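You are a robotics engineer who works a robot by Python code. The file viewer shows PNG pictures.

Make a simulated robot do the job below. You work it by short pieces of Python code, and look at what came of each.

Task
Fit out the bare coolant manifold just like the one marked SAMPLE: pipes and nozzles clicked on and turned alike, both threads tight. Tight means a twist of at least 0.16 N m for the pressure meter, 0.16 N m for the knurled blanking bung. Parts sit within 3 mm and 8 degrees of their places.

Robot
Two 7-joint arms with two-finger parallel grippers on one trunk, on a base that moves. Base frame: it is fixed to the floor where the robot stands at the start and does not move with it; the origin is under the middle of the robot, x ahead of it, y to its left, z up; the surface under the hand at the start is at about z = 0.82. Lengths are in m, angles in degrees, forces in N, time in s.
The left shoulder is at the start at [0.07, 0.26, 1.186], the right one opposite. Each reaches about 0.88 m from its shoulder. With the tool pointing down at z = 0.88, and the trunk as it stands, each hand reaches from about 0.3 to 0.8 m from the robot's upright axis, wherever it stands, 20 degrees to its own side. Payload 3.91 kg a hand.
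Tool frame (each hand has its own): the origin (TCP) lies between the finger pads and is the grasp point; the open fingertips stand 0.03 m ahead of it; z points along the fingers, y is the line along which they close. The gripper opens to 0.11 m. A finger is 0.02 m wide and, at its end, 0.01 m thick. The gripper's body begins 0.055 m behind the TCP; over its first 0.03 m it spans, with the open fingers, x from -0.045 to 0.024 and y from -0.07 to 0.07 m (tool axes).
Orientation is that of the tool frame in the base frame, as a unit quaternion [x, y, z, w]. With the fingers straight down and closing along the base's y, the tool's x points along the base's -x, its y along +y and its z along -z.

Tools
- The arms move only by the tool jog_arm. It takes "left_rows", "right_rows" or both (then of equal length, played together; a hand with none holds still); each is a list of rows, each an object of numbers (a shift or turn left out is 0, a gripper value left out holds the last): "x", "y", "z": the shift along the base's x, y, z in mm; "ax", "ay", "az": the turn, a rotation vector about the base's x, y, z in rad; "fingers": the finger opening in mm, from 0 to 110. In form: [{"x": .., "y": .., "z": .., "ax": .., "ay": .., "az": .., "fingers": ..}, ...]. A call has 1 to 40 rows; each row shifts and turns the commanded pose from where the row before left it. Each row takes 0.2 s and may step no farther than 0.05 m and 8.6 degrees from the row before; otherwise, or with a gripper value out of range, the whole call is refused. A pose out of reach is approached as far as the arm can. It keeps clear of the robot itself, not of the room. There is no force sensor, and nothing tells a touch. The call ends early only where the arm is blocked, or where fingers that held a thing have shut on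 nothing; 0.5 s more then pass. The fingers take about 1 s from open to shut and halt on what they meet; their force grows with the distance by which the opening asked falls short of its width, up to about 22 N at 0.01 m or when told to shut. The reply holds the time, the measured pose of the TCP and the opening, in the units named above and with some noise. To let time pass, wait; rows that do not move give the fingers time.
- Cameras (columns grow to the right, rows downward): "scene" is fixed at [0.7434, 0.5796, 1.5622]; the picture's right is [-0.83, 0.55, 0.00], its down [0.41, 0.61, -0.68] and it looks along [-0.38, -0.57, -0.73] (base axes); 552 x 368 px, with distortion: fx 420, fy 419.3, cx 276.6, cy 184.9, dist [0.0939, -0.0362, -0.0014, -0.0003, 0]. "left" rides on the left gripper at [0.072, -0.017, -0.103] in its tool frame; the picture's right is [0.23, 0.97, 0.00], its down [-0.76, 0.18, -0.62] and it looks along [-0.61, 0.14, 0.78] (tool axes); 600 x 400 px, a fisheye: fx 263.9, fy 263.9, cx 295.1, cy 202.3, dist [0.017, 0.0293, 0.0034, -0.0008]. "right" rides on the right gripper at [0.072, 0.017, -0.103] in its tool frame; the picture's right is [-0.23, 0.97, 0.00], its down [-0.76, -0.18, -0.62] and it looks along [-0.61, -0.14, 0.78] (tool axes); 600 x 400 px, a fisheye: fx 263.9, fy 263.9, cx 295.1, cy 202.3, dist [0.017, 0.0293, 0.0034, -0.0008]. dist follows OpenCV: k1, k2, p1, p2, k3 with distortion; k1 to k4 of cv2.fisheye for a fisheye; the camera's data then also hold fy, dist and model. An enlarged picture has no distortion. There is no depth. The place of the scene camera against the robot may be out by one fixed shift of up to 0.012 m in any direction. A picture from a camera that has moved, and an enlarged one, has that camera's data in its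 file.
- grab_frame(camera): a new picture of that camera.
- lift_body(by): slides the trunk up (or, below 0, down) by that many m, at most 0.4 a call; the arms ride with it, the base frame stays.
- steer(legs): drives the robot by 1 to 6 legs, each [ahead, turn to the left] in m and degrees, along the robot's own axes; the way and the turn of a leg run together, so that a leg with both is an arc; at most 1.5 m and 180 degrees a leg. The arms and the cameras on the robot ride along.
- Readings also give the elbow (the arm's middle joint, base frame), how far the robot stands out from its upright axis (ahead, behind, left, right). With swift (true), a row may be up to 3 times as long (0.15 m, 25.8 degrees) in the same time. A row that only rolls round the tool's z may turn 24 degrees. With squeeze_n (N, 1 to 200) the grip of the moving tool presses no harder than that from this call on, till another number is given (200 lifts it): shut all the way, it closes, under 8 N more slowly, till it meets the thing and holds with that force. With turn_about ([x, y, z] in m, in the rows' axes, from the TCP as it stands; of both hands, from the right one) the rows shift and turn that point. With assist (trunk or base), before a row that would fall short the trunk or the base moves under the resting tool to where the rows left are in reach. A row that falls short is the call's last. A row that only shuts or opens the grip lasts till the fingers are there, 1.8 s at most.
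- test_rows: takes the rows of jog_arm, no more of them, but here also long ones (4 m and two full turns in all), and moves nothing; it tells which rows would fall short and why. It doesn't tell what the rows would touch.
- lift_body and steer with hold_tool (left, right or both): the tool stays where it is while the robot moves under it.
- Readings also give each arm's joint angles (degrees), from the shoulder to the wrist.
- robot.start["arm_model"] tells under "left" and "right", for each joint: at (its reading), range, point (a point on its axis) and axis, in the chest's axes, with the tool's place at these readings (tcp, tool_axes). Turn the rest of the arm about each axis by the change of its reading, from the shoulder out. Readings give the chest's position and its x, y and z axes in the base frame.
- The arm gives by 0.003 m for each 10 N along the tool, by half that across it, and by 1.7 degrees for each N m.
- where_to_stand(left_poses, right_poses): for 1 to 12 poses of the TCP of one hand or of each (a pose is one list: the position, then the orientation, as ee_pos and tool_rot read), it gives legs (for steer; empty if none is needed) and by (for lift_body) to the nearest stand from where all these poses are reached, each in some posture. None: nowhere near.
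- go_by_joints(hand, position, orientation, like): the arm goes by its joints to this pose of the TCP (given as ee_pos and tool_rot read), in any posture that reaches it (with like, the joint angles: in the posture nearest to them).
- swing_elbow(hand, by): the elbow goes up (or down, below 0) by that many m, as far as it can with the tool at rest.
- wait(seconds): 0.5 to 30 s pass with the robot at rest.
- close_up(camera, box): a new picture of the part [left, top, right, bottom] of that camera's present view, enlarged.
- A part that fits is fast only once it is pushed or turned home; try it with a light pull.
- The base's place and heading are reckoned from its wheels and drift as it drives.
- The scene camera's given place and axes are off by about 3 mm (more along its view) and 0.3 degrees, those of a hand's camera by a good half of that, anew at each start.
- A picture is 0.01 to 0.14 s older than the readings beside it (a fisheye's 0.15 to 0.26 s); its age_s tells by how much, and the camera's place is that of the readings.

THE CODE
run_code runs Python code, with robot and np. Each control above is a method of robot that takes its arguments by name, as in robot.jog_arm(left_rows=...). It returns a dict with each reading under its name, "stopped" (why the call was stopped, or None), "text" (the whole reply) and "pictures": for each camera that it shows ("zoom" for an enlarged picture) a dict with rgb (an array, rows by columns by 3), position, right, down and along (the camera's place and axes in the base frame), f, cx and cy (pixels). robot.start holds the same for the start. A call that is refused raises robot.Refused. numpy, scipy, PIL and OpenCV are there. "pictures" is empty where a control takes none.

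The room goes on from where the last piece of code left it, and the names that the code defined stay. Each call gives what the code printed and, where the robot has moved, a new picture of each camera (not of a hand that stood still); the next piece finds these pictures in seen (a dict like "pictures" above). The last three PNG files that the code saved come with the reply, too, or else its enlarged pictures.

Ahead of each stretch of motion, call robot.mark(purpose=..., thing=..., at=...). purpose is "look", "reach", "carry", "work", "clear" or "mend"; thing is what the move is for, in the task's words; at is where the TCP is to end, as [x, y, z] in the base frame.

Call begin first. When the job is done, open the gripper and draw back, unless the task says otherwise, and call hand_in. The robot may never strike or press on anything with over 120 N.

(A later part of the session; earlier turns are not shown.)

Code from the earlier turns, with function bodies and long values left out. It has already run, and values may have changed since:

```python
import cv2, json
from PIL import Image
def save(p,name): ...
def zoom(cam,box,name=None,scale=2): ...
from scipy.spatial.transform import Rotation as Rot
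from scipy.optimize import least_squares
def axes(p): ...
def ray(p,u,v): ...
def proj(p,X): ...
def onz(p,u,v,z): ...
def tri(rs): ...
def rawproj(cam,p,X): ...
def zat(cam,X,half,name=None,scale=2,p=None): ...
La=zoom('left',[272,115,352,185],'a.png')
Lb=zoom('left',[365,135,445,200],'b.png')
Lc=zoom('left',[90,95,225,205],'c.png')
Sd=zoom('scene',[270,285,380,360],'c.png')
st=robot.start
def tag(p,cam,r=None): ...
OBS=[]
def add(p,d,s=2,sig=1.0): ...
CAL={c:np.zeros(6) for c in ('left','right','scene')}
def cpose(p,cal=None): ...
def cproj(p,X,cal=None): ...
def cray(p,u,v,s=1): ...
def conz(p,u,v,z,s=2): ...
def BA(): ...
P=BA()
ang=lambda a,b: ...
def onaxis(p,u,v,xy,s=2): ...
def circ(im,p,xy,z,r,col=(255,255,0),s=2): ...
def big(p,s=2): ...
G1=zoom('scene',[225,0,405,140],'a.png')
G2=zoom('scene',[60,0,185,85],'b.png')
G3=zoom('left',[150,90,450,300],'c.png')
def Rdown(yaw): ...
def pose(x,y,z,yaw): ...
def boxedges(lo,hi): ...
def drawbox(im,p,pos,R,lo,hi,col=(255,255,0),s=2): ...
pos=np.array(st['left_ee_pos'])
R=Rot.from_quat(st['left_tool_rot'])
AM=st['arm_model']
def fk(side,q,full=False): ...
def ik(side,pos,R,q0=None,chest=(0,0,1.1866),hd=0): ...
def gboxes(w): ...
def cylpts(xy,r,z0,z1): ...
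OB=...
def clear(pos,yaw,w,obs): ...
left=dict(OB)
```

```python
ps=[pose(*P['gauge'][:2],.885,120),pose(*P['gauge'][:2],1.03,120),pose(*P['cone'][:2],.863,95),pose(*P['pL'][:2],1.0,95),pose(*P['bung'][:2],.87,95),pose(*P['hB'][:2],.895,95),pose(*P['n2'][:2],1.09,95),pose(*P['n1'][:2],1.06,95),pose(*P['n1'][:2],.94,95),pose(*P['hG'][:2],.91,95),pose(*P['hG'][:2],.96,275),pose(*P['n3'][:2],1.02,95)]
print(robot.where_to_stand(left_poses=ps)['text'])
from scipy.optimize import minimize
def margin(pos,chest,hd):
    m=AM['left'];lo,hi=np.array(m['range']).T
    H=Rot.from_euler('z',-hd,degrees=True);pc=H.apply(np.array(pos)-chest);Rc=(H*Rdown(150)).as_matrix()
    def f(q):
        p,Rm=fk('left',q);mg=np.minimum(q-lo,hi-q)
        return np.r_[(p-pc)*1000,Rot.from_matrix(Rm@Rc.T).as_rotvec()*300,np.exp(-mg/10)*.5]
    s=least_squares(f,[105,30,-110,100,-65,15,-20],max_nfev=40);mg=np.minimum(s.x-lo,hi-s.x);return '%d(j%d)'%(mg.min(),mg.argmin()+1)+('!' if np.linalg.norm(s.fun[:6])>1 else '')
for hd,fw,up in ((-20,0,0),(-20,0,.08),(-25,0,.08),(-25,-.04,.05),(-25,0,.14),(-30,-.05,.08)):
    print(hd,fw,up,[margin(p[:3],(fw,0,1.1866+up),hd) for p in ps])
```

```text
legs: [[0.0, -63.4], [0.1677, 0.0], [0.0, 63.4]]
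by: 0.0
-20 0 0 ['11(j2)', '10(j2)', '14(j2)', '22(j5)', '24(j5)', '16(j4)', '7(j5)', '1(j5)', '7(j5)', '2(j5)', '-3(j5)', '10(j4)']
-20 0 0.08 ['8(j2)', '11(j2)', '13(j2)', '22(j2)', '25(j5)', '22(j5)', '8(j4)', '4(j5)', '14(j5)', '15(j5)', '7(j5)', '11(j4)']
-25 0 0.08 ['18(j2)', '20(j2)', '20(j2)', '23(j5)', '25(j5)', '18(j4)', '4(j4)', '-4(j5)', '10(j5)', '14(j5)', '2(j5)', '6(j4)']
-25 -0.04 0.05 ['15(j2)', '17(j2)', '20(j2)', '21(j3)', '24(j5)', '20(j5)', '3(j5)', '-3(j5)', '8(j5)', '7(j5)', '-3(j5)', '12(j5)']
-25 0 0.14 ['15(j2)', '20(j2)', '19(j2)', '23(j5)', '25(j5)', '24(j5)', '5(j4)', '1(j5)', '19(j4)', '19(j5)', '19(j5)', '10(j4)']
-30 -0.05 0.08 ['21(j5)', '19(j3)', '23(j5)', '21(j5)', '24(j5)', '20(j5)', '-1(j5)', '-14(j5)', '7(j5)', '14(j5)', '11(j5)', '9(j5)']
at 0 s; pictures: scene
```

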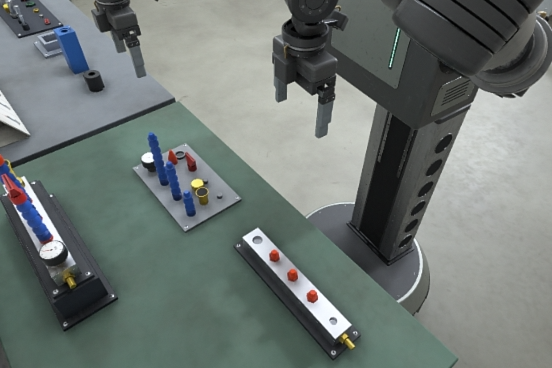

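```python
def prof(xy,zr):
    z,r=np.array(zr).T;zz=np.arange(z[0],z[-1]+.001,.003);zz[-1]=z[-1];t=np.linspace(0,2*np.pi,32,endpoint=False)
    return np.array([[xy[0]+rr*np.cos(a),xy[1]+rr*np.sin(a),z_] for z_,rr in zip(zz,np.interp(zz,z,r)) for a in t])
def mkOB():
    OB={k:cylpts(P[k],r,.83,P[k][2]) for k,r in dict(gauge=.0205,bung=.015,peg1=.007,peg2=.007).items()}
    for k in('pS','pM','pL'):
        t=P[k][2];OB[k]=prof(P[k],[(.83,.0107),(t-.013,.0107),(t-.0125,.007),(t,.006)])
    OB['cone']=prof(P['cone'],[(.83,.0105),(.849,.0105),(P['cone'][2],.003)]);OB['flare']=prof(P['flare'],[(.83,.0105),(.845,.0105),(P['flare'][2],.014)])
    OB['flat']=np.r_[cylpts(P['flat'],.0105,.83,.85),np.linspace(P['f1'],P['f2'],9),np.linspace(P['f4'],P['f3'],9)]
    return OB
OB=mkOB()
def clear(pos,yaw,w,obs):
    B=np.delete(gboxes(w),8,0);out={}
    for k,X in obs.items():
        Y=Rdown(yaw).inv().apply(X-pos)
        d=np.linalg.norm(np.maximum(np.maximum(B[None,:,0]-Y[:,None],Y[:,None]-B[None,:,1]),0),axis=-1).min()
        d2=np.hypot(np.maximum(np.hypot(Y[:,0],Y[:,1])-.037,0),np.maximum(Y[:,2]+.095,0)).min()
        out[k]=min(d,d2)
    k=min(out,key=out.get);return k,int(out[k]*1000)
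left=dict(OB)
for k,zz,w in (('gauge',.883,.054),('pM',.90,.036),('flat',.863,.036),('bung',.870,.042),('pS',.88,.036),('flare',.863,.042)):
    left.pop(k);print(k,' '.join('%d:%s%d'%((y,)+clear(np.r_[P[k][:2],zz],y,w,left)) for y in range(5,360,10)))
```

```text
gauge 5:pL0 15:pL0 25:pL0 35:pL0 45:pL3 55:cone5 65:cone2 75:pL1 85:pL3 95:cone2 105:pL3 115:pL1 125:pL4 135:pL10 145:pL3 155:pL0 165:pL0 175:pL0 185:pL0 195:pL0 205:pL0 215:pL0 225:pL3 235:pL2 245:pL0 255:pL0 265:pL0 275:pL0 285:pL0 295:pL5 305:pL14 315:pL11 325:pL3 335:pL0 345:pL0 355:pL0
pM 5:pL0 15:pL0 25:pL0 35:pL0 45:pL3 55:pL6 65:pL5 75:pL5 85:pL5 95:pL5 105:pL5 115:pL10 125:pL17 135:pL11 145:pL3 155:pL0 165:pL0 175:pL0 185:pL0 195:pL0 205:pL0 215:pL0 225:pL3 235:pL10 245:pL3 255:pL1 265:pL3 275:pL3 285:pL3 295:pL0 305:pL3 315:pL10 325:pL3 335:pL0 345:pL0 355:pL0
flat 5:cone13 15:cone12 25:cone13 35:cone13 45:cone12 55:cone12 65:pL6 75:pL4 85:pL7 95:pL8 105:pL7 115:pL4 125:pL5 135:pL8 145:pL0 155:pL0 165:pL0 175:pL0 185:pL0 195:pL0 205:pL9 215:cone13 225:cone12 235:cone12 245:pL6 255:pL4 265:pL7 275:pL8 285:pL7 295:pL4 305:pL5 315:pL13 325:pL22 335:pL18 345:pL16 355:cone17
bung 5:flare0 15:flare0 25:flare0 35:flare5 45:flare9 55:peg17 65:peg13 75:peg10 85:peg10 95:peg10 105:peg10 115:peg10 125:peg10 135:peg10 145:peg10 155:flare0 165:flare0 175:flare0 185:flare0 195:flare0 205:flare0 215:flare5 225:flare9 235:peg17 245:peg13 255:peg10 265:peg10 275:peg10 285:peg10 295:peg10 305:peg10 315:peg10 325:peg10 335:flare0 345:flare0 355:flare0
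pS 5:flare16 15:flare20 25:flare21 35:flare17 45:flare14 55:flare10 65:flare5 75:flare1 85:flare0 95:flare0 105:flare0 115:flare0 125:flare0 135:flare0 145:flare0 155:flare4 165:flare9 175:flare13 185:flare16 195:flare20 205:flare21 215:flare17 225:flare14 235:flare10 245:flare5 255:flare1 265:flare0 275:flare0 285:flare0 295:flare0 305:flare0 315:flare0 325:flare0 335:flare4 345:flare9 355:flare13
flare 5:peg221 15:peg216 25:peg213 35:peg28 45:peg23 55:peg20 65:peg20 75:peg20 85:peg20 95:peg20 105:peg20 115:pL4 125:pL8 135:peg214 145:peg218 155:peg121 165:peg120 175:peg120 185:peg221 195:peg216 205:peg213 215:peg28 225:peg23 235:peg20 245:peg20 255:peg20 265:peg20 275:peg20 285:peg20 295:peg25 305:peg210 315:peg214 325:peg218 335:peg121 345:peg120 355:peg120
at 0 s; pictures: none, as the robot has not moved
```

```python
robot.mark(purpose='reach',thing='pressure meter',at=[0.58,-0.205,0.885])
r=robot.lift_body(by=0.12,hold_tool='left');print(r['text'])
r=robot.steer(legs=[[0.0,-22.0]]);print(r['text'])
```

```text
clock: 2.3
left_ee_pos: [0.3736, 0.1039, 1.1289]
left_tool_rot: [-0.001, 1.0, 0.0, 0.001]
left_gripper_width: 0.1101
left_joint angles: [108.2, 16.0, -91.6, 132.1, -80.7, 15.3, -152.8]
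left_elbow: [0.4247, 0.3336, 1.4207]
right_ee_pos: [0.5366, -0.317, 1.1928]
right_tool_rot: [0.0, 1.0, 0.0, 0.0]
right_gripper_width: 0.1101
right_joint angles: [121.9, 37.3, -114.0, 96.5, -83.7, 24.3, 145.2]
right_elbow: [0.3488, -0.4675, 1.4658]
trunk travel left (down, up): [-0.816, 0.124]
robot x, y, heading: [0.0011, -0.0015, 0.0]
stands out: [0.59, 0.284, 0.402, 0.547]
chest position: [0.0008, -0.0003, 1.3061]
chest axes: [[1.0, 0.0, -0.0001], [0.0, 1.0, 0.0001], [0.0001, -0.0001, 1.0]]
clock: 4.1
left_ee_pos: [0.3856, -0.0447, 1.1297]
left_tool_rot: [0.194, 0.981, 0.0, -0.001]
left_gripper_width: 0.1101
left_joint angles: [108.2, 16.0, -91.5, 132.2, -80.7, 15.3, -152.7]
left_elbow: [0.5188, 0.1497, 1.4228]
right_ee_pos: [0.3756, -0.4966, 1.1941]
right_tool_rot: [0.193, 0.981, 0.0, 0.0]
right_gripper_width: 0.1101
right_joint angles: [122.0, 37.4, -113.9, 96.6, -83.8, 24.3, 145.2]
right_elbow: [0.1412, -0.5653, 1.4617]
trunk travel left (down, up): [-0.817, 0.123]
robot x, y, heading: [-0.0003, 0.0012, -22.2]
stands out: [0.59, 0.284, 0.404, 0.546]
chest position: [0.0014, 0.0008, 1.3058]
chest axes: [[0.925, -0.3799, -0.0003], [0.3799, 0.925, -0.0013], [0.0008, 0.0011, 1.0]]
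at 4 s; pictures: scene, right, left
```

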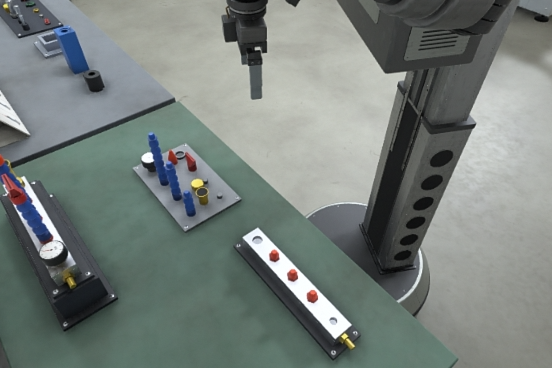

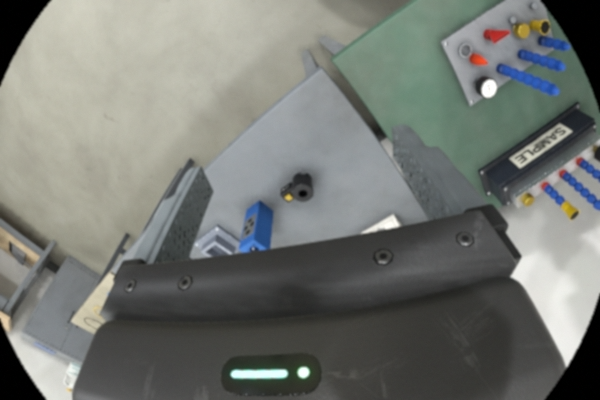

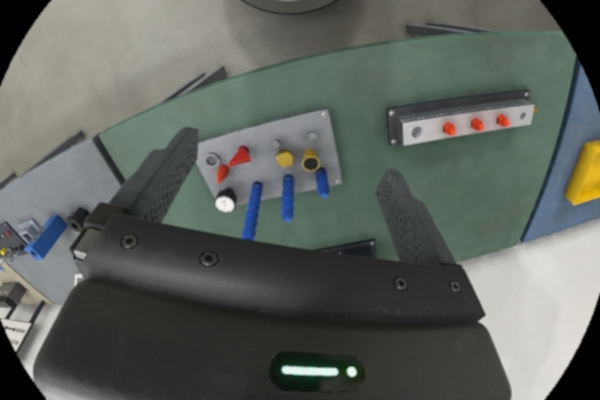

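```python
for o in OBS: o[0]['old']=(o[0]['cam']!='scene')
def zoom(cam,box,name=None,scale=2):
    z=robot.close_up(camera=cam,box=box)['pictures']['zoom'];z['cam']=cam
    if name: Image.fromarray(big(z,scale)).save(name)
    return z
def findscrew(p,X,rad_mm=6):
    uv=cproj(p,X);o,_=cpose(p)
    sc=np.linalg.norm(cproj(p,X+[0.001,0,0])-uv)/2+np.linalg.norm(cproj(p,X+[0,0.001,0])-uv)/2
    g=cv2.cvtColor(p['rgb'],cv2.COLOR_RGB2GRAY).astype(np.float32)
    k=int(4.5*sc)|1
    bh=cv2.morphologyEx(g,cv2.MORPH_BLACKHAT,cv2.getStructuringElement(cv2.MORPH_ELLIPSE,(k,k)))
    yy,xx=np.mgrid[:g.shape[0],:g.shape[1]];m=np.hypot(xx-uv[0],yy-uv[1])<rad_mm*sc
    b=cv2.GaussianBlur(bh,(0,0),sc*.6)*m;j=np.unravel_index(b.argmax(),b.shape)
    if b[j]<55: return None
    n,lab=cv2.connectedComponents((bh>bh[j]*.5).astype(np.uint8));mm=lab==lab[j]
    a=mm.sum()/sc**2
    if not 2<a<14: return None
    return xx[mm].mean(),yy[mm].mean()
P['M4']=conz(Sd,634,664,.8336)
def screws(cam,names=('T1','T2','T3','T4','M1','M2','M3','M4'),addobs=True,sheet=None):
    p0=robot.grab_frame(camera=cam)['pictures'][cam];tiles=[]
    for k in names:
        u,v=rawproj(cam,p0,P[k])
        if not(25<u<575 and 20<v<380) or np.hypot(u-295,v-202)>270: continue
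        z=zat(cam,P[k],28,p=p0);f=findscrew(z,P[k])
        if f is None: continue
        o,d=cray(z,*f);e=np.cross(d,np.cross(P[k]-o,d));print(' ',cam,k,'miss mm',(-e*1000).round(1))
        if addobs: OBS.append((z,k,f[0],f[1],1.0))
        im=z['rgb'].copy();cv2.drawMarker(im,(int(round(f[0])),int(round(f[1]))),(255,0,0),0,10)
        tiles.append(cv2.getRectSubPix(im,(150,150),(float(f[0]),float(f[1]))))
    if sheet and tiles: Image.fromarray(np.hstack(tiles)).save(sheet)
for i in range(3):
    g=robot.grab_frame(camera='left');print(g['pictures']['left']['position'],g['pictures']['left']['along'],[k for k in g])
screws('left',sheet='a.png')
R5=zoom('right',[505,125,600,225],'b.png')
L5=zoom('left',[200,135,335,245],'c.png')
```

```text
[ 0.3111 -0.0344  1.2324] [ 0.615  -0.1    -0.7821] ['stopped', 'text', 'taken', 'pictures']
[ 0.3111 -0.0344  1.2324] [ 0.615  -0.1    -0.7821] ['stopped', 'text', 'taken', 'pictures']
[ 0.3111 -0.0344  1.2324] [ 0.615  -0.1    -0.7821] ['stopped', 'text', 'taken', 'pictures']
  left T2 miss mm [ 0.6 -0.2  0.2]
  left T3 miss mm [ 0.5 -0.1  0.3]
  left T4 miss mm [ 1.3  4.8 -1.3]
  left M1 miss mm [ 0.6 -0.4  0.1]
  left M2 miss mm [ 0.7 -0.5  0.2]
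  left M3 miss mm [ 0.5 -0.4 -0.2]
at 4 s; pictures: a.png, b.png, c.png
```

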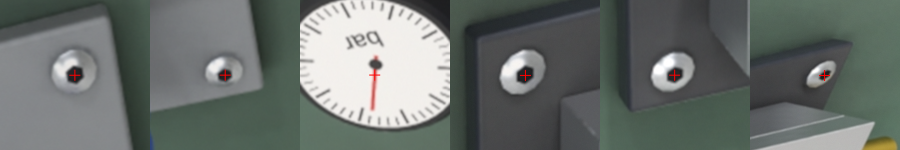

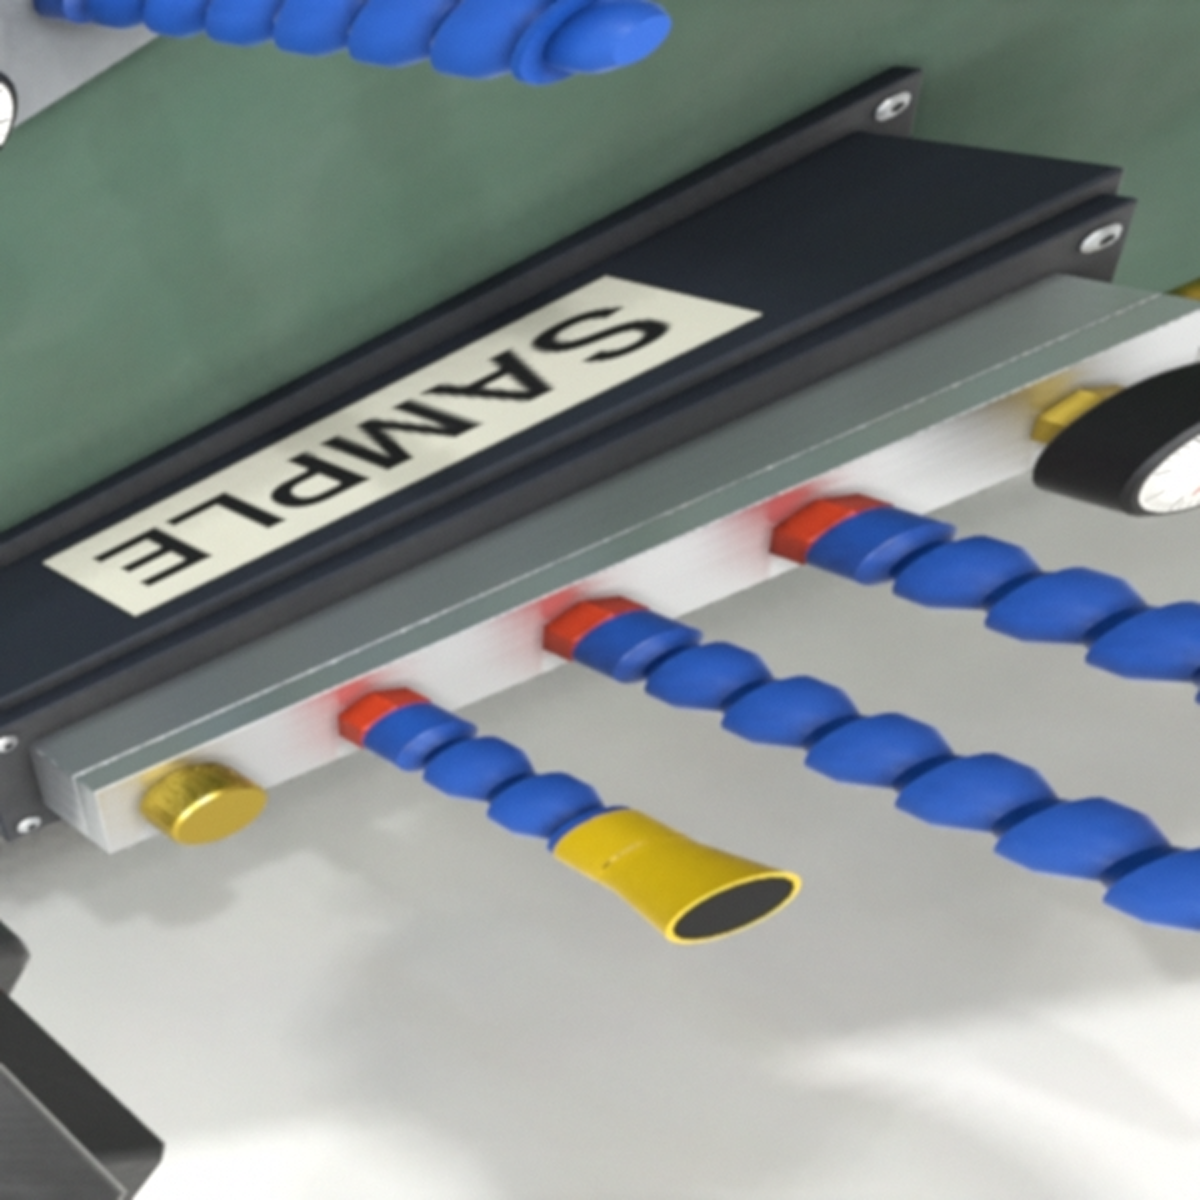

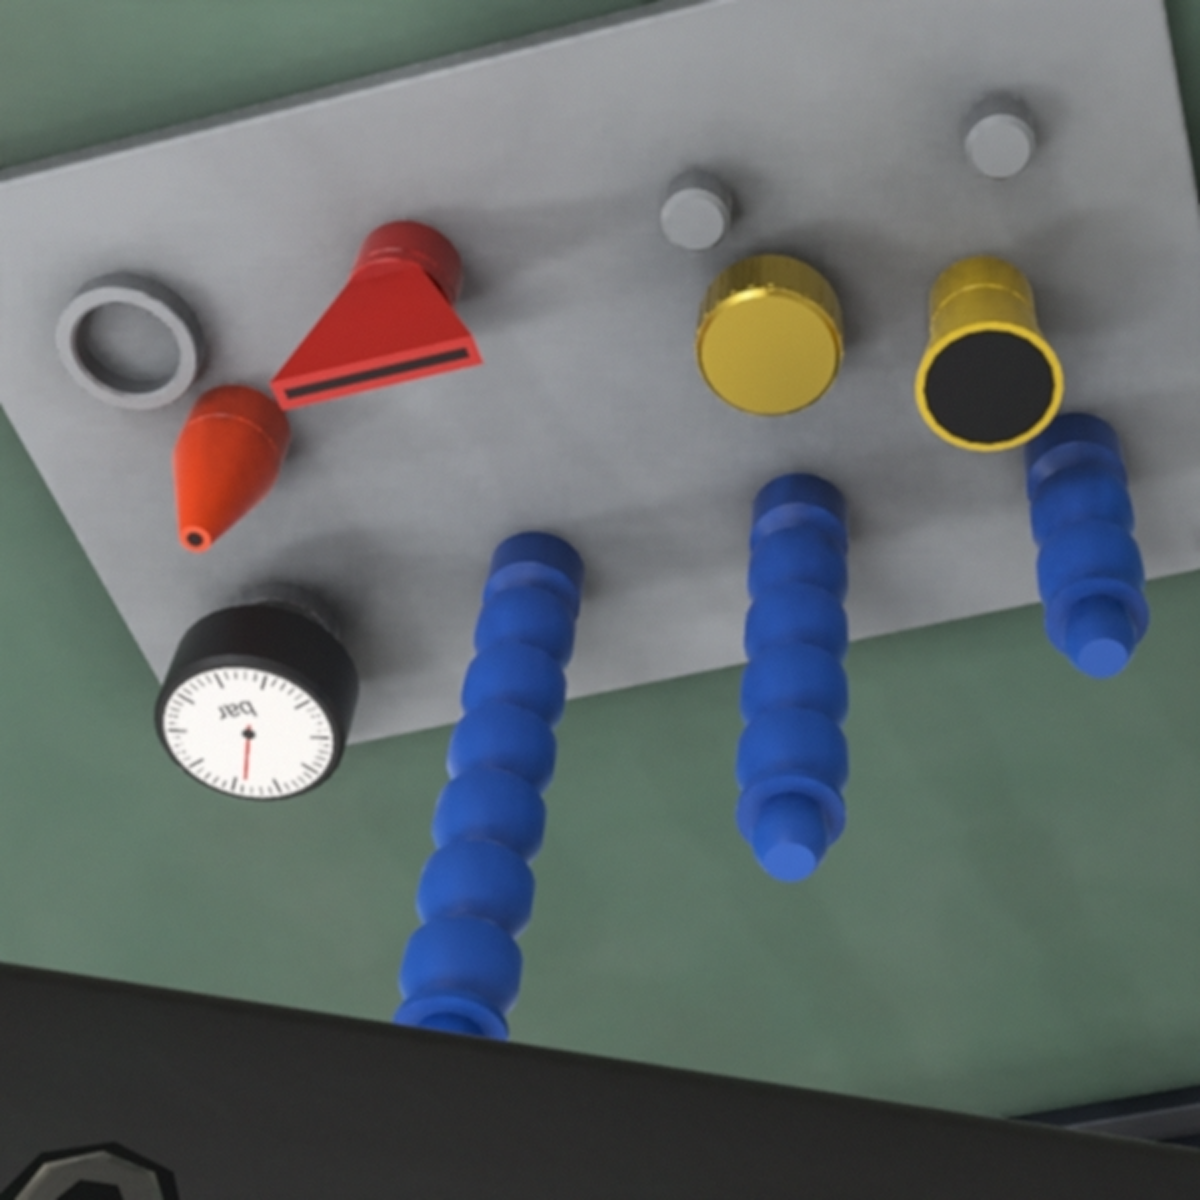

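```python
OBS[:]=[o for o in OBS if not(o[1]=='T4' and o[0]['cam']=='left')]
add(L5,dict(gauge=(249,734),cone=(195,539),f1=(271,383),f2=(471,334),f3=(482,362),f4=(284,410),peg1=(694,218),peg2=(999,145),bung=(769,356),flare=(990,386),pS=(1102,656),pM=(789,861)))
def upd(r):
    global last
    last=r;return r
def mpos(r=None): return np.array((r or last)['left_ee_pos'])
def mrot(r=None): return Rot.from_quat((r or last)['left_tool_rot'])
def yawof(R):
    x=R.apply([-1,0,0]);return np.degrees(np.arctan2(x[1],x[0]))
def tilt(R): return np.degrees(R.apply([0,0,1])[:2])
upd(r)
CMD=dict(p=mpos(),yaw=yawof(mrot()),w=110.)
def mkrows(wps,step=.045,dy=8.4):
    p=CMD['p'].copy();y=CMD['yaw'];w=CMD['w'];rows=[]
    for wp in wps:
        q=np.array(wp.get('p',p),float);y2=wp.get('yaw',y);w2=wp.get('w',w)
        n=max(1,int(np.ceil(np.linalg.norm(q-p)/wp.get('step',step)-1e-6)),int(np.ceil(abs(y2-y)/wp.get('dy',dy)-1e-6)),wp.get('n',1))
        for i in range(n):
            d=(q-p)/n*1000;row=dict(x=float(d[0]),y=float(d[1]),z=float(d[2]),az=float(np.radians(y2-y)/n))
            if w2!=w: row['fingers']=float(w2)
            rows.append(row)
        p,y,w=q,y2,w2
    return rows,dict(p=p,yaw=y,w=w)
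def show(r=None):
    r=r or last;R=mrot(r)
    print('t',r['clock'],'stop',r['stopped'],'pos',mpos(r),'err',((mpos(r)-CMD['p'])*1000).round(1),'yaw %.1f (%.2f)'%(CMD['yaw'],(yawof(R)-CMD['yaw']+180)%360-180),'tilt',tilt(R).round(2),'w',r['left_gripper_width'],'q',r['left_joint angles'])
def go(*wps,test=True,**kw):
    rows,c=mkrows(wps)
    if test:
        t=robot.test_rows(left_rows=rows)
        if TESTBAD(t): print(t['text']);raise RuntimeError('rows fall short')
    r=robot.jog_arm(left_rows=rows,**kw);CMD.update(c);upd(r);show()
    if r['stopped']: raise RuntimeError(r['text'])
    return r
g=P['gauge']
wps=[dict(p=[.56,-.20,1.05],yaw=118,w=56),dict(p=[g[0],g[1],1.025],yaw=135),dict(p=[g[0],g[1],.955],step=.03)]
t=robot.test_rows(left_rows=mkrows(wps)[0]);print(t)
```

```text
{'stopped': None, 'text': 'every row is in reach', 'every row is in reach': '', 'pictures': {}}
at 4 s; pictures: scene
```

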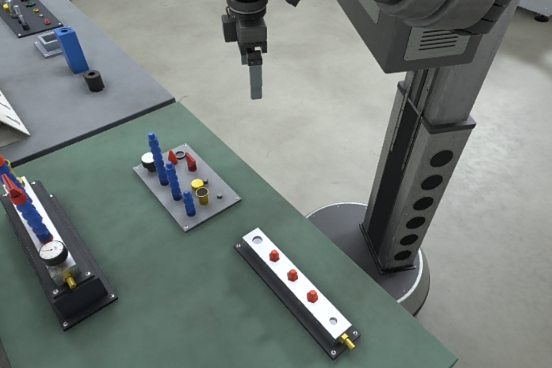

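```python
TESTBAD=lambda t: 'every row is in reach' not in t['text']
robot.mark(purpose='reach',thing='pressure meter',at=[float(g[0]),float(g[1]),0.883])
go(*wps)
n0=len(OBS)
screws('left',sheet='a.png')
L6=zat('left',P['gauge'],60,'b.png')
G4=zat('scene',mpos()+[0,0,-.01],45,'c.png')
```

```text
t 9.1 stop None pos [ 0.5797 -0.2072  0.9545] err [-0.8 -2.1 -0.5] yaw 135.0 (0.08) tilt [-0.08  0.41] w 0.0564 q [90.8, -8.9, -120.8, 49.7, -66.3, 20.1, -50.1]
  left T1 miss mm [ 2.6 -2.3 -1.9]
  left T3 miss mm [ 3.2 -1.4 -2.3]
  left T4 miss mm [ 3.2 -2.4 -0.6]
at 9 s; pictures: scene, left, a.png, b.png, c.png
```

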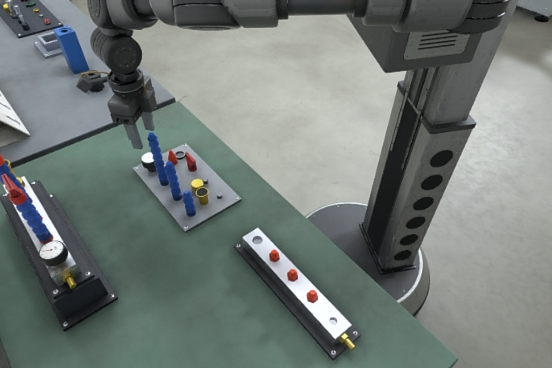

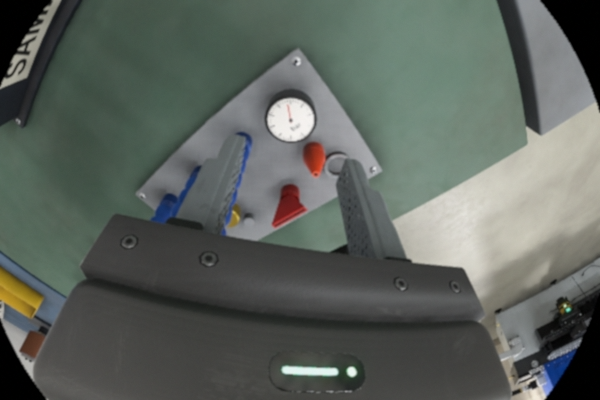

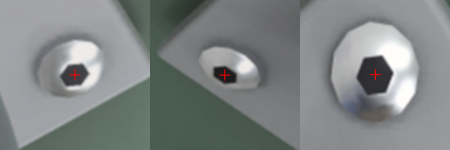

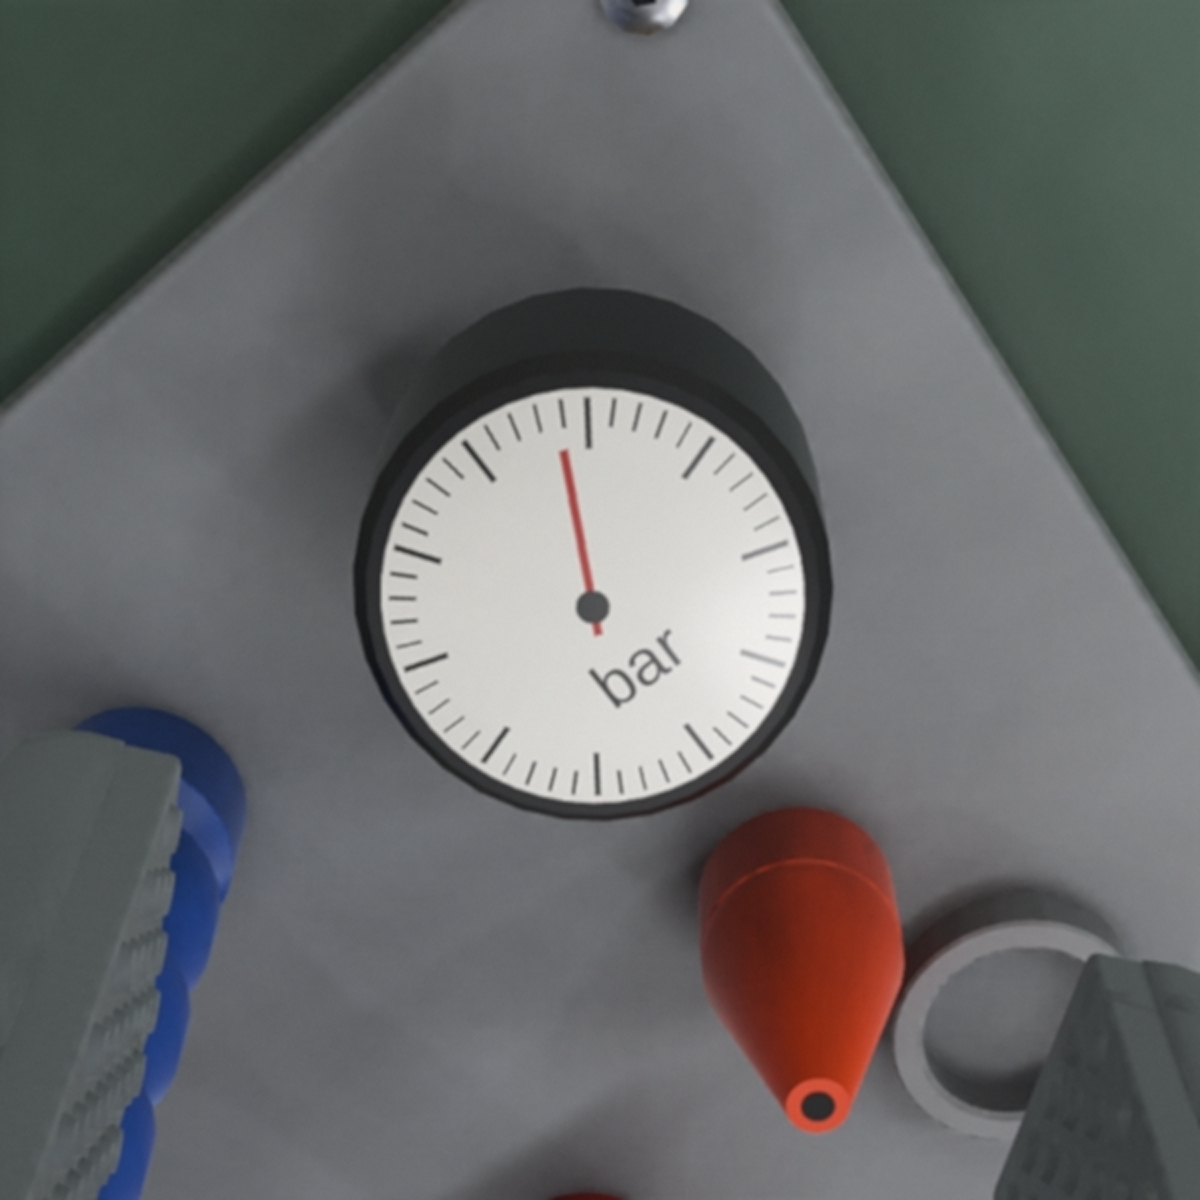

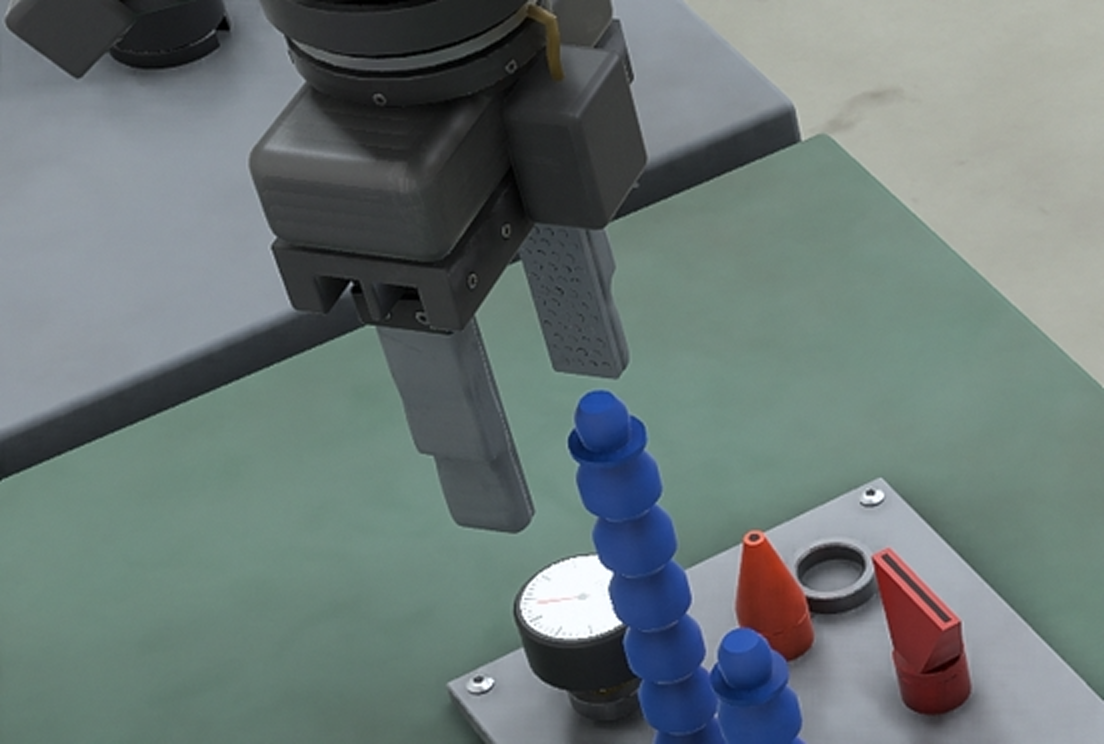

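```python
add(L6,dict(gauge=(592,607),cone=(818,1105)))
TOBS=[]
def darkc(z,u,v,rad):
    g=cv2.GaussianBlur(cv2.cvtColor(z['rgb'],cv2.COLOR_RGB2GRAY).astype(np.float32),(0,0),1.5)
    yy,xx=np.mgrid[:g.shape[0],:g.shape[1]]
    return g
Z=[zoom('left',[u-25,v-25,u+25,v+25]) for u,v in ((129,242),(209,259),(402,284),(455,287))]
Image.fromarray(np.vstack([np.hstack([Z[0]['rgb'],Z[1]['rgb']]),np.hstack([Z[2]['rgb'],Z[3]['rgb']])])).save('a.png')
Z2=[zoom('left',[215,120,265,170]),zoom('left',[325,145,375,195])]
Image.fromarray(np.hstack([Z2[0]['rgb'],Z2[1]['rgb']])).save('b.png')
for r_,p in ((st,La),(last,L6)):
    Rm=mrot(r_);print(Rm.inv().apply(p['position']-mpos(r_)));print(Rm.inv().as_matrix()@axes(p))
```

```text
[ 0.0733 -0.0183 -0.1033]
[[ 0.2245 -0.7633 -0.6058]
 [ 0.9745  0.1762  0.1391]
 [ 0.0006 -0.6216  0.7834]]
[ 0.0734 -0.0167 -0.1035]
[[ 0.2265 -0.7624 -0.6061]
 [ 0.974   0.1761  0.1426]
 [-0.002  -0.6227  0.7825]]
at 9 s; pictures: a.png, b.png
```

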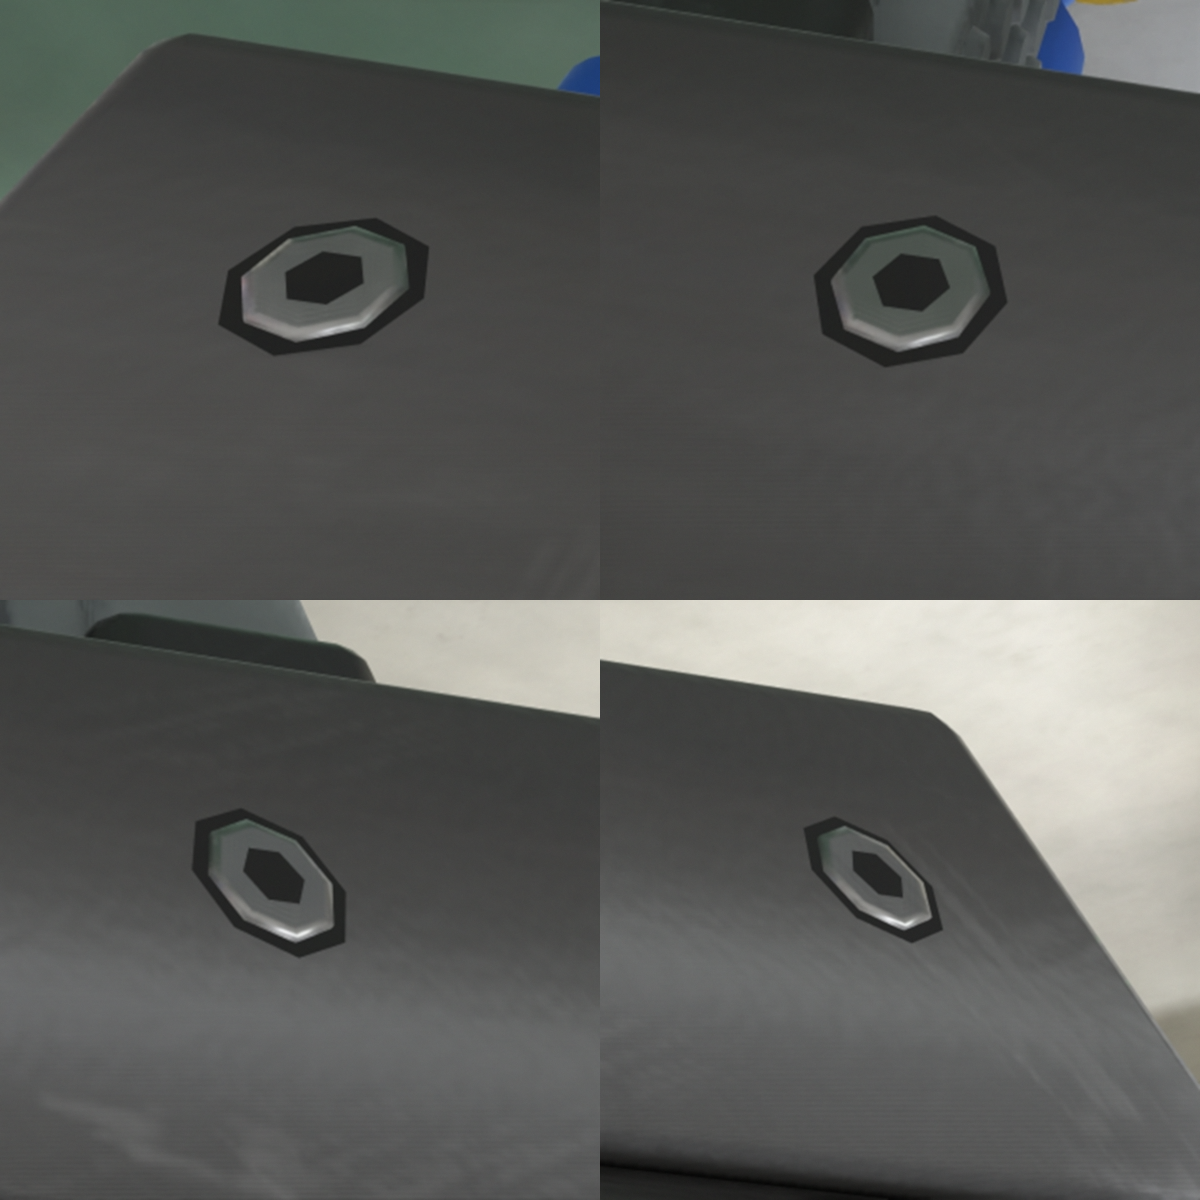

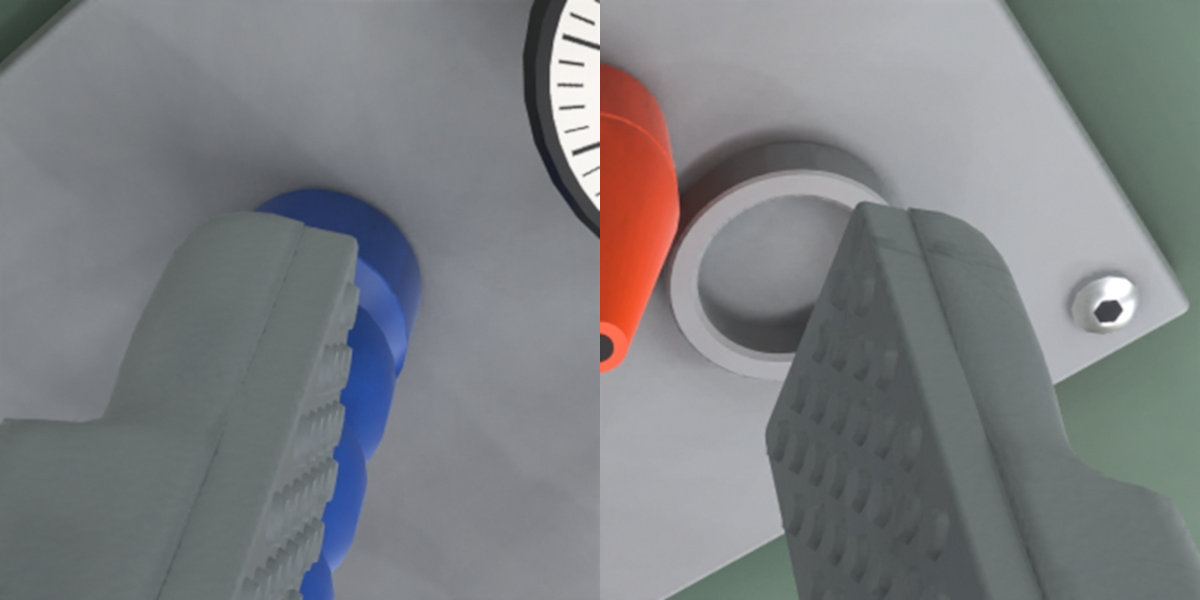

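```python
a13=np.radians(13.05);tl=np.radians(38.52)
N=np.array([[np.sin(a13),np.cos(a13),0],[-np.cos(tl)*np.cos(a13),np.cos(tl)*np.sin(a13),-np.sin(tl)],[-np.sin(tl)*np.cos(a13),np.sin(tl)*np.sin(a13),np.cos(tl)]]).T
C0=np.array([.0721,-.0167,-.103])
def toolpic(p):
    q=dict(p);q.update(position=C0,right=N[:,0],down=N[:,1],along=N[:,2],old=False,tool=True);return q
def camtool(p):
    Rm=axes(p)@N.T;return np.array(p['position'])-Rm@C0,Rot.from_matrix(Rm)
print(camtool(L6)[0],yawof(camtool(L6)[1]),tilt(camtool(L6)[1]),mpos(),'|',camtool(L5)[0],yawof(camtool(L5)[1]),tilt(camtool(L5)[1]))
h=lambda u:(u+.5)/2-.5
TOBS=[(toolpic(Z[0]),('s',-1,1),324,278,1),(toolpic(Z[1]),('s',-1,0),311,282,1),(toolpic(Z[2]),('s',1,0),274,276,1),(toolpic(Z[3]),('s',1,1),277,273,1),
 (toolpic(Z2[0]),('f',1,-1,.0564),358,238,3),(toolpic(Z2[1]),('f',1,1,.0564),258,201,3),(toolpic(Z2[1]),('f',-1,1,.0564),163,432,4),
 (toolpic(Lc),('f',1,-1,.1101),h(1006),h(540),1.5),(toolpic(Lc),('f',-1,-1,.1101),h(1010),h(750),3),(toolpic(Lb),('f',1,1,.1101),h(298),h(641),2),(toolpic(Lb),('f',-1,1,.1101),h(128),h(960),3)]
EX=dict(old=np.zeros(3),pose={},g=np.array([.022,.022,.044,-.064,.0098,.001,.0298]))
pkey=lambda p:(p['cam'],)+tuple(np.round(p['position'],4))
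def cpose(p,cal=None,ex=None):
    ex=ex or EX;c=(cal or CAL)[p['cam']]
    if '_A' not in p or p.get('tool'): p['_A']=axes(p)
    A=p['_A'];o=np.array(p['position'],float)
    c=c+ex['pose'].get(pkey(p),0) if not p.get('tool') else c
    o,A=o+A@c[:3],A@Rot.from_rotvec(c[3:]).as_matrix()
    if p.get('old'):
        a=ex['old'][2];Rz=np.array([[np.cos(a),-np.sin(a),0],[np.sin(a),np.cos(a),0],[0,0,1]]);o=Rz@o+[*ex['old'][:2],0];A=Rz@A
    return o,A
def cproj(p,X,cal=None,ex=None):
    o,A=cpose(p,cal,ex);c=(np.array(X,float)-o)@A
    return np.stack([p['cx']+p['f']*c[...,0]/c[...,2],p['cy']+p['f']*c[...,1]/c[...,2]],-1)
def tpt(k,g):
    if k[0]=='s': return [g[0],k[1]*g[1+k[2]],g[3]]
    return [k[1]*g[4],k[2]*(k[3]/2+g[5]),g[6]]
def BA(verbose=True):
    names=sorted({o[1] for o in OBS});keys=sorted({pkey(o[0]) for o in OBS if o[0]['cam']!='scene'});nk=len(keys)
    def un(x): return dict(left=x[0:6],right=x[6:12],scene=x[12:18]),dict(old=x[18:21],g=x[21:28],pose=dict(zip(keys,x[28:28+6*nk].reshape(-1,6)))),dict(zip(names,x[28+6*nk:].reshape(-1,3)))
    grp={}
    for o in OBS: grp.setdefault(pkey(o[0]),[]).append(o)
    G=[(v[0][0],[o[1] for o in v],np.array([[o[0]['f'],o[2]-o[0]['cx'],o[3]-o[0]['cy'],o[4]] for o in v])) for v in grp.values()]
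    def res(x):
        cal,ex,Q=un(x);r=[]
        for p,ks,D in G:
            o,A=cpose(p,cal,ex);c=(np.array([Q[k] for k in ks])-o)@A
            r.append(((D[:,:1]*c[:,:2]/c[:,2:]-D[:,1:3])/D[:,3:]).ravel())
        o,A=cpose(TOBS[0][0],cal,ex)
        for p,k,u,v,sg in TOBS:
            c=(np.array(tpt(k,ex['g']))-o)@A;r.append((p['f']*c[:2]/c[2]+[p['cx']-u,p['cy']-v])/sg)
        for c in('left','right'): r.append(cal[c]/np.r_[[.0017]*3,[.003]*3])
        r.append(cal['scene']/np.r_[[.007]*3,[.004]*3]);r.append(ex['old']/[.002,.002,.004])
        r.append((ex['g']-[.022,.022,.044,-.064,.0098,.001,.0298])/[.002,.01,.01,.005,.0003,.001,.001])
        for v in ex['pose'].values(): r.append(v/np.r_[[.0005]*3,[.001]*3])
        for g_ in (['T1','T2','T3','T4','M1','M2','M3','M4'],['cA','cB','cC','cD','hB','hG'],['n1','n2','n3']):
            zs=np.array([Q[k][2] for k in g_]);r.append((zs-zs.mean())/0.0001)
        for k,t in (('n3',.25),('n2',.5),('n1',.75)): r.append((Q[k]-(1-t)*Q['hB']-t*Q['hG'])[:2]/.0002)
        return np.concatenate(r)
    x0=np.r_[CAL['left'],CAL['right'],CAL['scene'],EX['old'],EX['g'],np.ravel([EX['pose'].get(k,np.zeros(6)) for k in keys]),np.ravel([P[k] for k in names])]
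    s=least_squares(res,x0,x_scale=1e-3,loss='soft_l1',f_scale=2,max_nfev=12)
    cal,ex,Q=un(s.x);CAL.update(cal);EX.update(ex);P.update(Q)
    print('rms',np.sqrt(np.mean(s.fun**2)).round(2),np.abs(s.fun).max().round(1))
    if verbose:
        print(CAL,EX['old'],EX['g'])
        for k,v in EX['pose'].items(): print(k[0],np.array(k[1:]),(v*1000).round(1))
BA()
for k,v in P.items(): print(k,v)
print(np.linalg.norm(P['hB']-P['hG']),np.linalg.norm(P['gauge'][:2]-P['pS'][:2]))
```

```text
[ 0.5805 -0.2083  0.955 ] 135.12202587803617 [-0.1314  0.3046] [ 0.5797 -0.2072  0.9545] | [ 0.3842 -0.0463  1.1294] -22.19613286508114 [ 0.0121 -0.0738]
rms 4.65 43.5
{'left': array([ 0.0007, -0.0001,  0.0005, -0.0001,  0.0021,  0.0007]), 'right': array([-0.0002,  0.0005,  0.0007, -0.0007, -0.0009,  0.0008]), 'scene': array([ 0.001 , -0.0048,  0.0073,  0.0027,  0.0026, -0.0018])} [-0. -0. -0.] [ 0.0228  0.0237  0.0451 -0.0651  0.0096  0.0007  0.0296]
left [0.3003 0.0851 1.2326] [-0.   0.1 -0.3 -0.  -0.   0. ]
left [ 0.3111 -0.0344  1.2324] [ 0.2 -0.4 -0.3  0.2  0.1  0. ]
left [ 0.6436 -0.2479  1.0576] [-0.3  0.9  0.3 -0.2 -0.1 -0. ]
right [ 0.4619 -0.3013  1.1768] [-0.  0. -0. -0. -0.  0.]
M1 [0.4678 0.102  0.8336]
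M2 [0.521  0.1069 0.8336]
M3 [0.4418 0.383  0.8335]
T1 [ 0.479  -0.2416  0.8336]
T2 [ 0.4581 -0.0098  0.8336]
T3 [0.5905 0.0023 0.8336]
T4 [ 0.6118 -0.2296  0.8336]
bung [ 0.5182 -0.083   0.8531]
cA [0.4741 0.11   0.8627]
cB [0.5133 0.1137 0.8627]
cC [0.4497 0.3766 0.8626]
cD [0.4887 0.3801 0.8627]
cone [ 0.5298 -0.1982  0.8731]
f1 [ 0.4986 -0.1726  0.8728]
f2 [ 0.4954 -0.1325  0.8723]
f3 [ 0.5009 -0.1325  0.8731]
f4 [ 0.5047 -0.172   0.8732]
flare [ 0.5254 -0.0414  0.8652]
gauge [ 0.5806 -0.2052  0.8701]
hB [0.4912 0.1363 0.8627]
hG [0.4715 0.3539 0.8627]
n2 [0.4815 0.2451 0.8847]
n3 [0.4865 0.1907 0.8847]
pL [ 0.5751 -0.1454  0.9821]
pM [ 0.5697 -0.086   0.9425]
pS [ 0.5642 -0.0266  0.9026]
peg1 [ 0.4939 -0.0931  0.8421]
peg2 [ 0.4886 -0.0335  0.8418]
n1 [0.4763 0.2996 0.8847]
flat [ 0.4999 -0.1524  0.8729]
M4 [0.4952 0.3879 0.8336]
0.21848598439200867 0.17934094269476053
at 9 s; pictures: none, as the robot has not moved
```

```python
_ls=least_squares
def least_squares(f,x0,**k):
    if k.get('loss')=='soft_l1':
        x=np.array(x0,float)
        for it in range(4):
            r0=f(x);J=np.array([(f(x+1e-6*e)-r0)/1e-6 for e in np.eye(len(x))]).T
            w=np.ones(len(r0)) if it<2 else 1/np.sqrt(np.maximum(1,np.abs(r0)/2))
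            x=x-np.linalg.lstsq(J*w[:,None],r0*w,rcond=None)[0]
        class S: pass
        s=S();s.x=x;s.fun=f(x);return s
    return _ls(f,x0,**k)
BA()
for k,v in P.items(): print(k,v)
print(np.linalg.norm(P['hB']-P['hG']),np.linalg.norm(P['gauge'][:2]-P['pS'][:2]))
```

```text
rms 0.43 2.4
{'left': array([ 0.0008, -0.0014,  0.    , -0.0012,  0.0026, -0.0003]), 'right': array([-0.0022,  0.001 ,  0.0024, -0.0007, -0.001 , -0.0003]), 'scene': array([ 0.0005, -0.0025,  0.0022,  0.0021,  0.0021, -0.0024])} [ 0.0008 -0.0002  0.0001] [ 0.0233  0.0251  0.0457 -0.0644  0.0097  0.0005  0.0291]
left [0.3003 0.0851 1.2326] [ 0.2 -0.  -0.1 -0.   0.2  0.2]
left [ 0.3111 -0.0344  1.2324] [-0.3  0.2 -0.  -0.2 -0.4  0.7]
left [ 0.6436 -0.2479  1.0576] [-0.2  0.2  0.2 -0.3  0.  -0.6]
right [ 0.4619 -0.3013  1.1768] [-0.2  0.1  0.2 -0.1 -0.1 -0. ]
M1 [0.4693 0.1025 0.8294]
M2 [0.5231 0.1074 0.8294]
M3 [0.4429 0.3856 0.8294]
T1 [ 0.481  -0.2438  0.8294]
T2 [ 0.4597 -0.0102  0.8294]
T3 [0.5933 0.0022 0.8294]
T4 [ 0.6148 -0.2315  0.8294]
bung [ 0.5206 -0.084   0.8493]
cA [0.4758 0.1104 0.8587]
cB [0.5153 0.1141 0.8588]
cC [0.4509 0.3791 0.8587]
cD [0.4902 0.3827 0.8587]
cone [ 0.5322 -0.2001  0.8693]
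f1 [ 0.5008 -0.1743  0.8691]
f2 [ 0.4974 -0.1342  0.8687]
f3 [ 0.503  -0.134   0.8693]
f4 [ 0.5069 -0.1737  0.8693]
flare [ 0.5276 -0.0421  0.8613]
gauge [ 0.5833 -0.207   0.8665]
hB [0.4931 0.1369 0.8587]
hG [0.4729 0.3563 0.8587]
n2 [0.483  0.2466 0.881 ]
n3 [0.4881 0.1918 0.881 ]
pL [ 0.5779 -0.1468  0.9792]
pM [ 0.5723 -0.0871  0.9393]
pS [ 0.5667 -0.0272  0.899 ]
peg1 [ 0.4959 -0.0943  0.8379]
peg2 [ 0.4904 -0.0344  0.8376]
n1 [0.4779 0.3015 0.881 ]
flat [ 0.4999 -0.1524  0.8729]
M4 [0.4968 0.3906 0.8294]
0.2203099366749639 0.18056951588126824
at 9 s; pictures: none, as the robot has not moved
```

```python
P['flat']=(P['f1']+P['f2']+P['f3']+P['f4'])/4
def frame(cam='left'):
    p=robot.grab_frame(camera=cam)['pictures'][cam];p['cam']=cam;return p
def toolpose(p=None):
    p=p or frame();o,A=cpose(p);ot,At=cpose(toolpic(p));Rm=A@At.T
    return o-Rm@ot,Rot.from_matrix(Rm)
def sync():
    p,R=toolpose();CMD['p']=p;CMD['yaw']+=(yawof(R)-CMD['yaw']+180)%360-180
    return np.cross(R.apply([0,0,1]),[0,0,-1])
def mkrows(wps,step=.045,dy=8.4):
    p=CMD['p'].copy();y=CMD['yaw'];w=CMD['w'];rows=[]
    for wp in wps:
        q=np.array(wp.get('p',p),float)+wp.get('d',0);y2=wp.get('yaw',y);w2=wp.get('w',w);tv=wp.get('tv',None)
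        n=max(1,int(np.ceil(np.linalg.norm(q-p)/wp.get('step',step)-1e-6)),int(np.ceil(abs(y2-y)/wp.get('dy',dy)-1e-6)),wp.get('n',1))
        for i in range(n):
            d=(q-p)/n*1000;row=dict(x=float(d[0]),y=float(d[1]),z=float(d[2]),az=float(np.radians(y2-y)/n))
            if tv is not None and i==0: row['ax']=float(tv[0]);row['ay']=float(tv[1])
            if w2!=w: row['fingers']=float(w2)
            rows.append(row)
        p,y,w=q,y2,w2
    return rows,dict(p=p,yaw=y,w=w)
def show(r=None):
    r=r or last;p,R=toolpose();Rm=mrot(r)
    print('t',r['clock'],r['stopped'] or '','pos',p,'err',((p-CMD['p'])*1000).round(1),'yaw %.1f (%.2f)'%(CMD['yaw'],(yawof(R)-CMD['yaw']+180)%360-180),'tilt',tilt(R).round(2),'w',r['left_gripper_width'],'| rd',((mpos(r)-p)*1000).round(1),tilt(Rm).round(2),'q',np.round(r['left_joint angles']))
tv=sync();print(CMD,np.degrees(tv))
g=P['gauge'];OB=mkOB();print(clear(np.r_[g[:2],.878],135,.056,{k:v for k,v in OB.items() if k!='gauge'}))
robot.mark(purpose='reach',thing='pressure meter',at=[float(g[0]),float(g[1]),0.878])
go(dict(p=[g[0],g[1],.925],tv=tv,step=.02),dict(p=[g[0],g[1],.878],step=.016))
L7=zat('left',P['gauge'],90,'b.png')
im=big(L7);circ(im,L7,g,.865,.0205);circ(im,L7,g,.846,.0205);circ(im,L7,g,g[2],.001);Image.fromarray(im).save('b.png')
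```

```text
{'p': array([ 0.5803, -0.208 ,  0.9549]), 'yaw': np.float64(135.14840406468704), 'w': 56} [-0.3281 -0.1359 -0.    ]
('pL', 11)
t 10.5  pos [ 0.5827 -0.2053  0.8769] err [-0.6  1.7 -1.1] yaw 135.1 (0.08) tilt [ 0.02 -0.37] w 0.0564 | rd [-0.8  1.1 -0.3] [ 0.08 -0.41] q [  82.  -12. -126.   39.  -60.   21.  -54.]
at 11 s; pictures: scene, left, b.png
```

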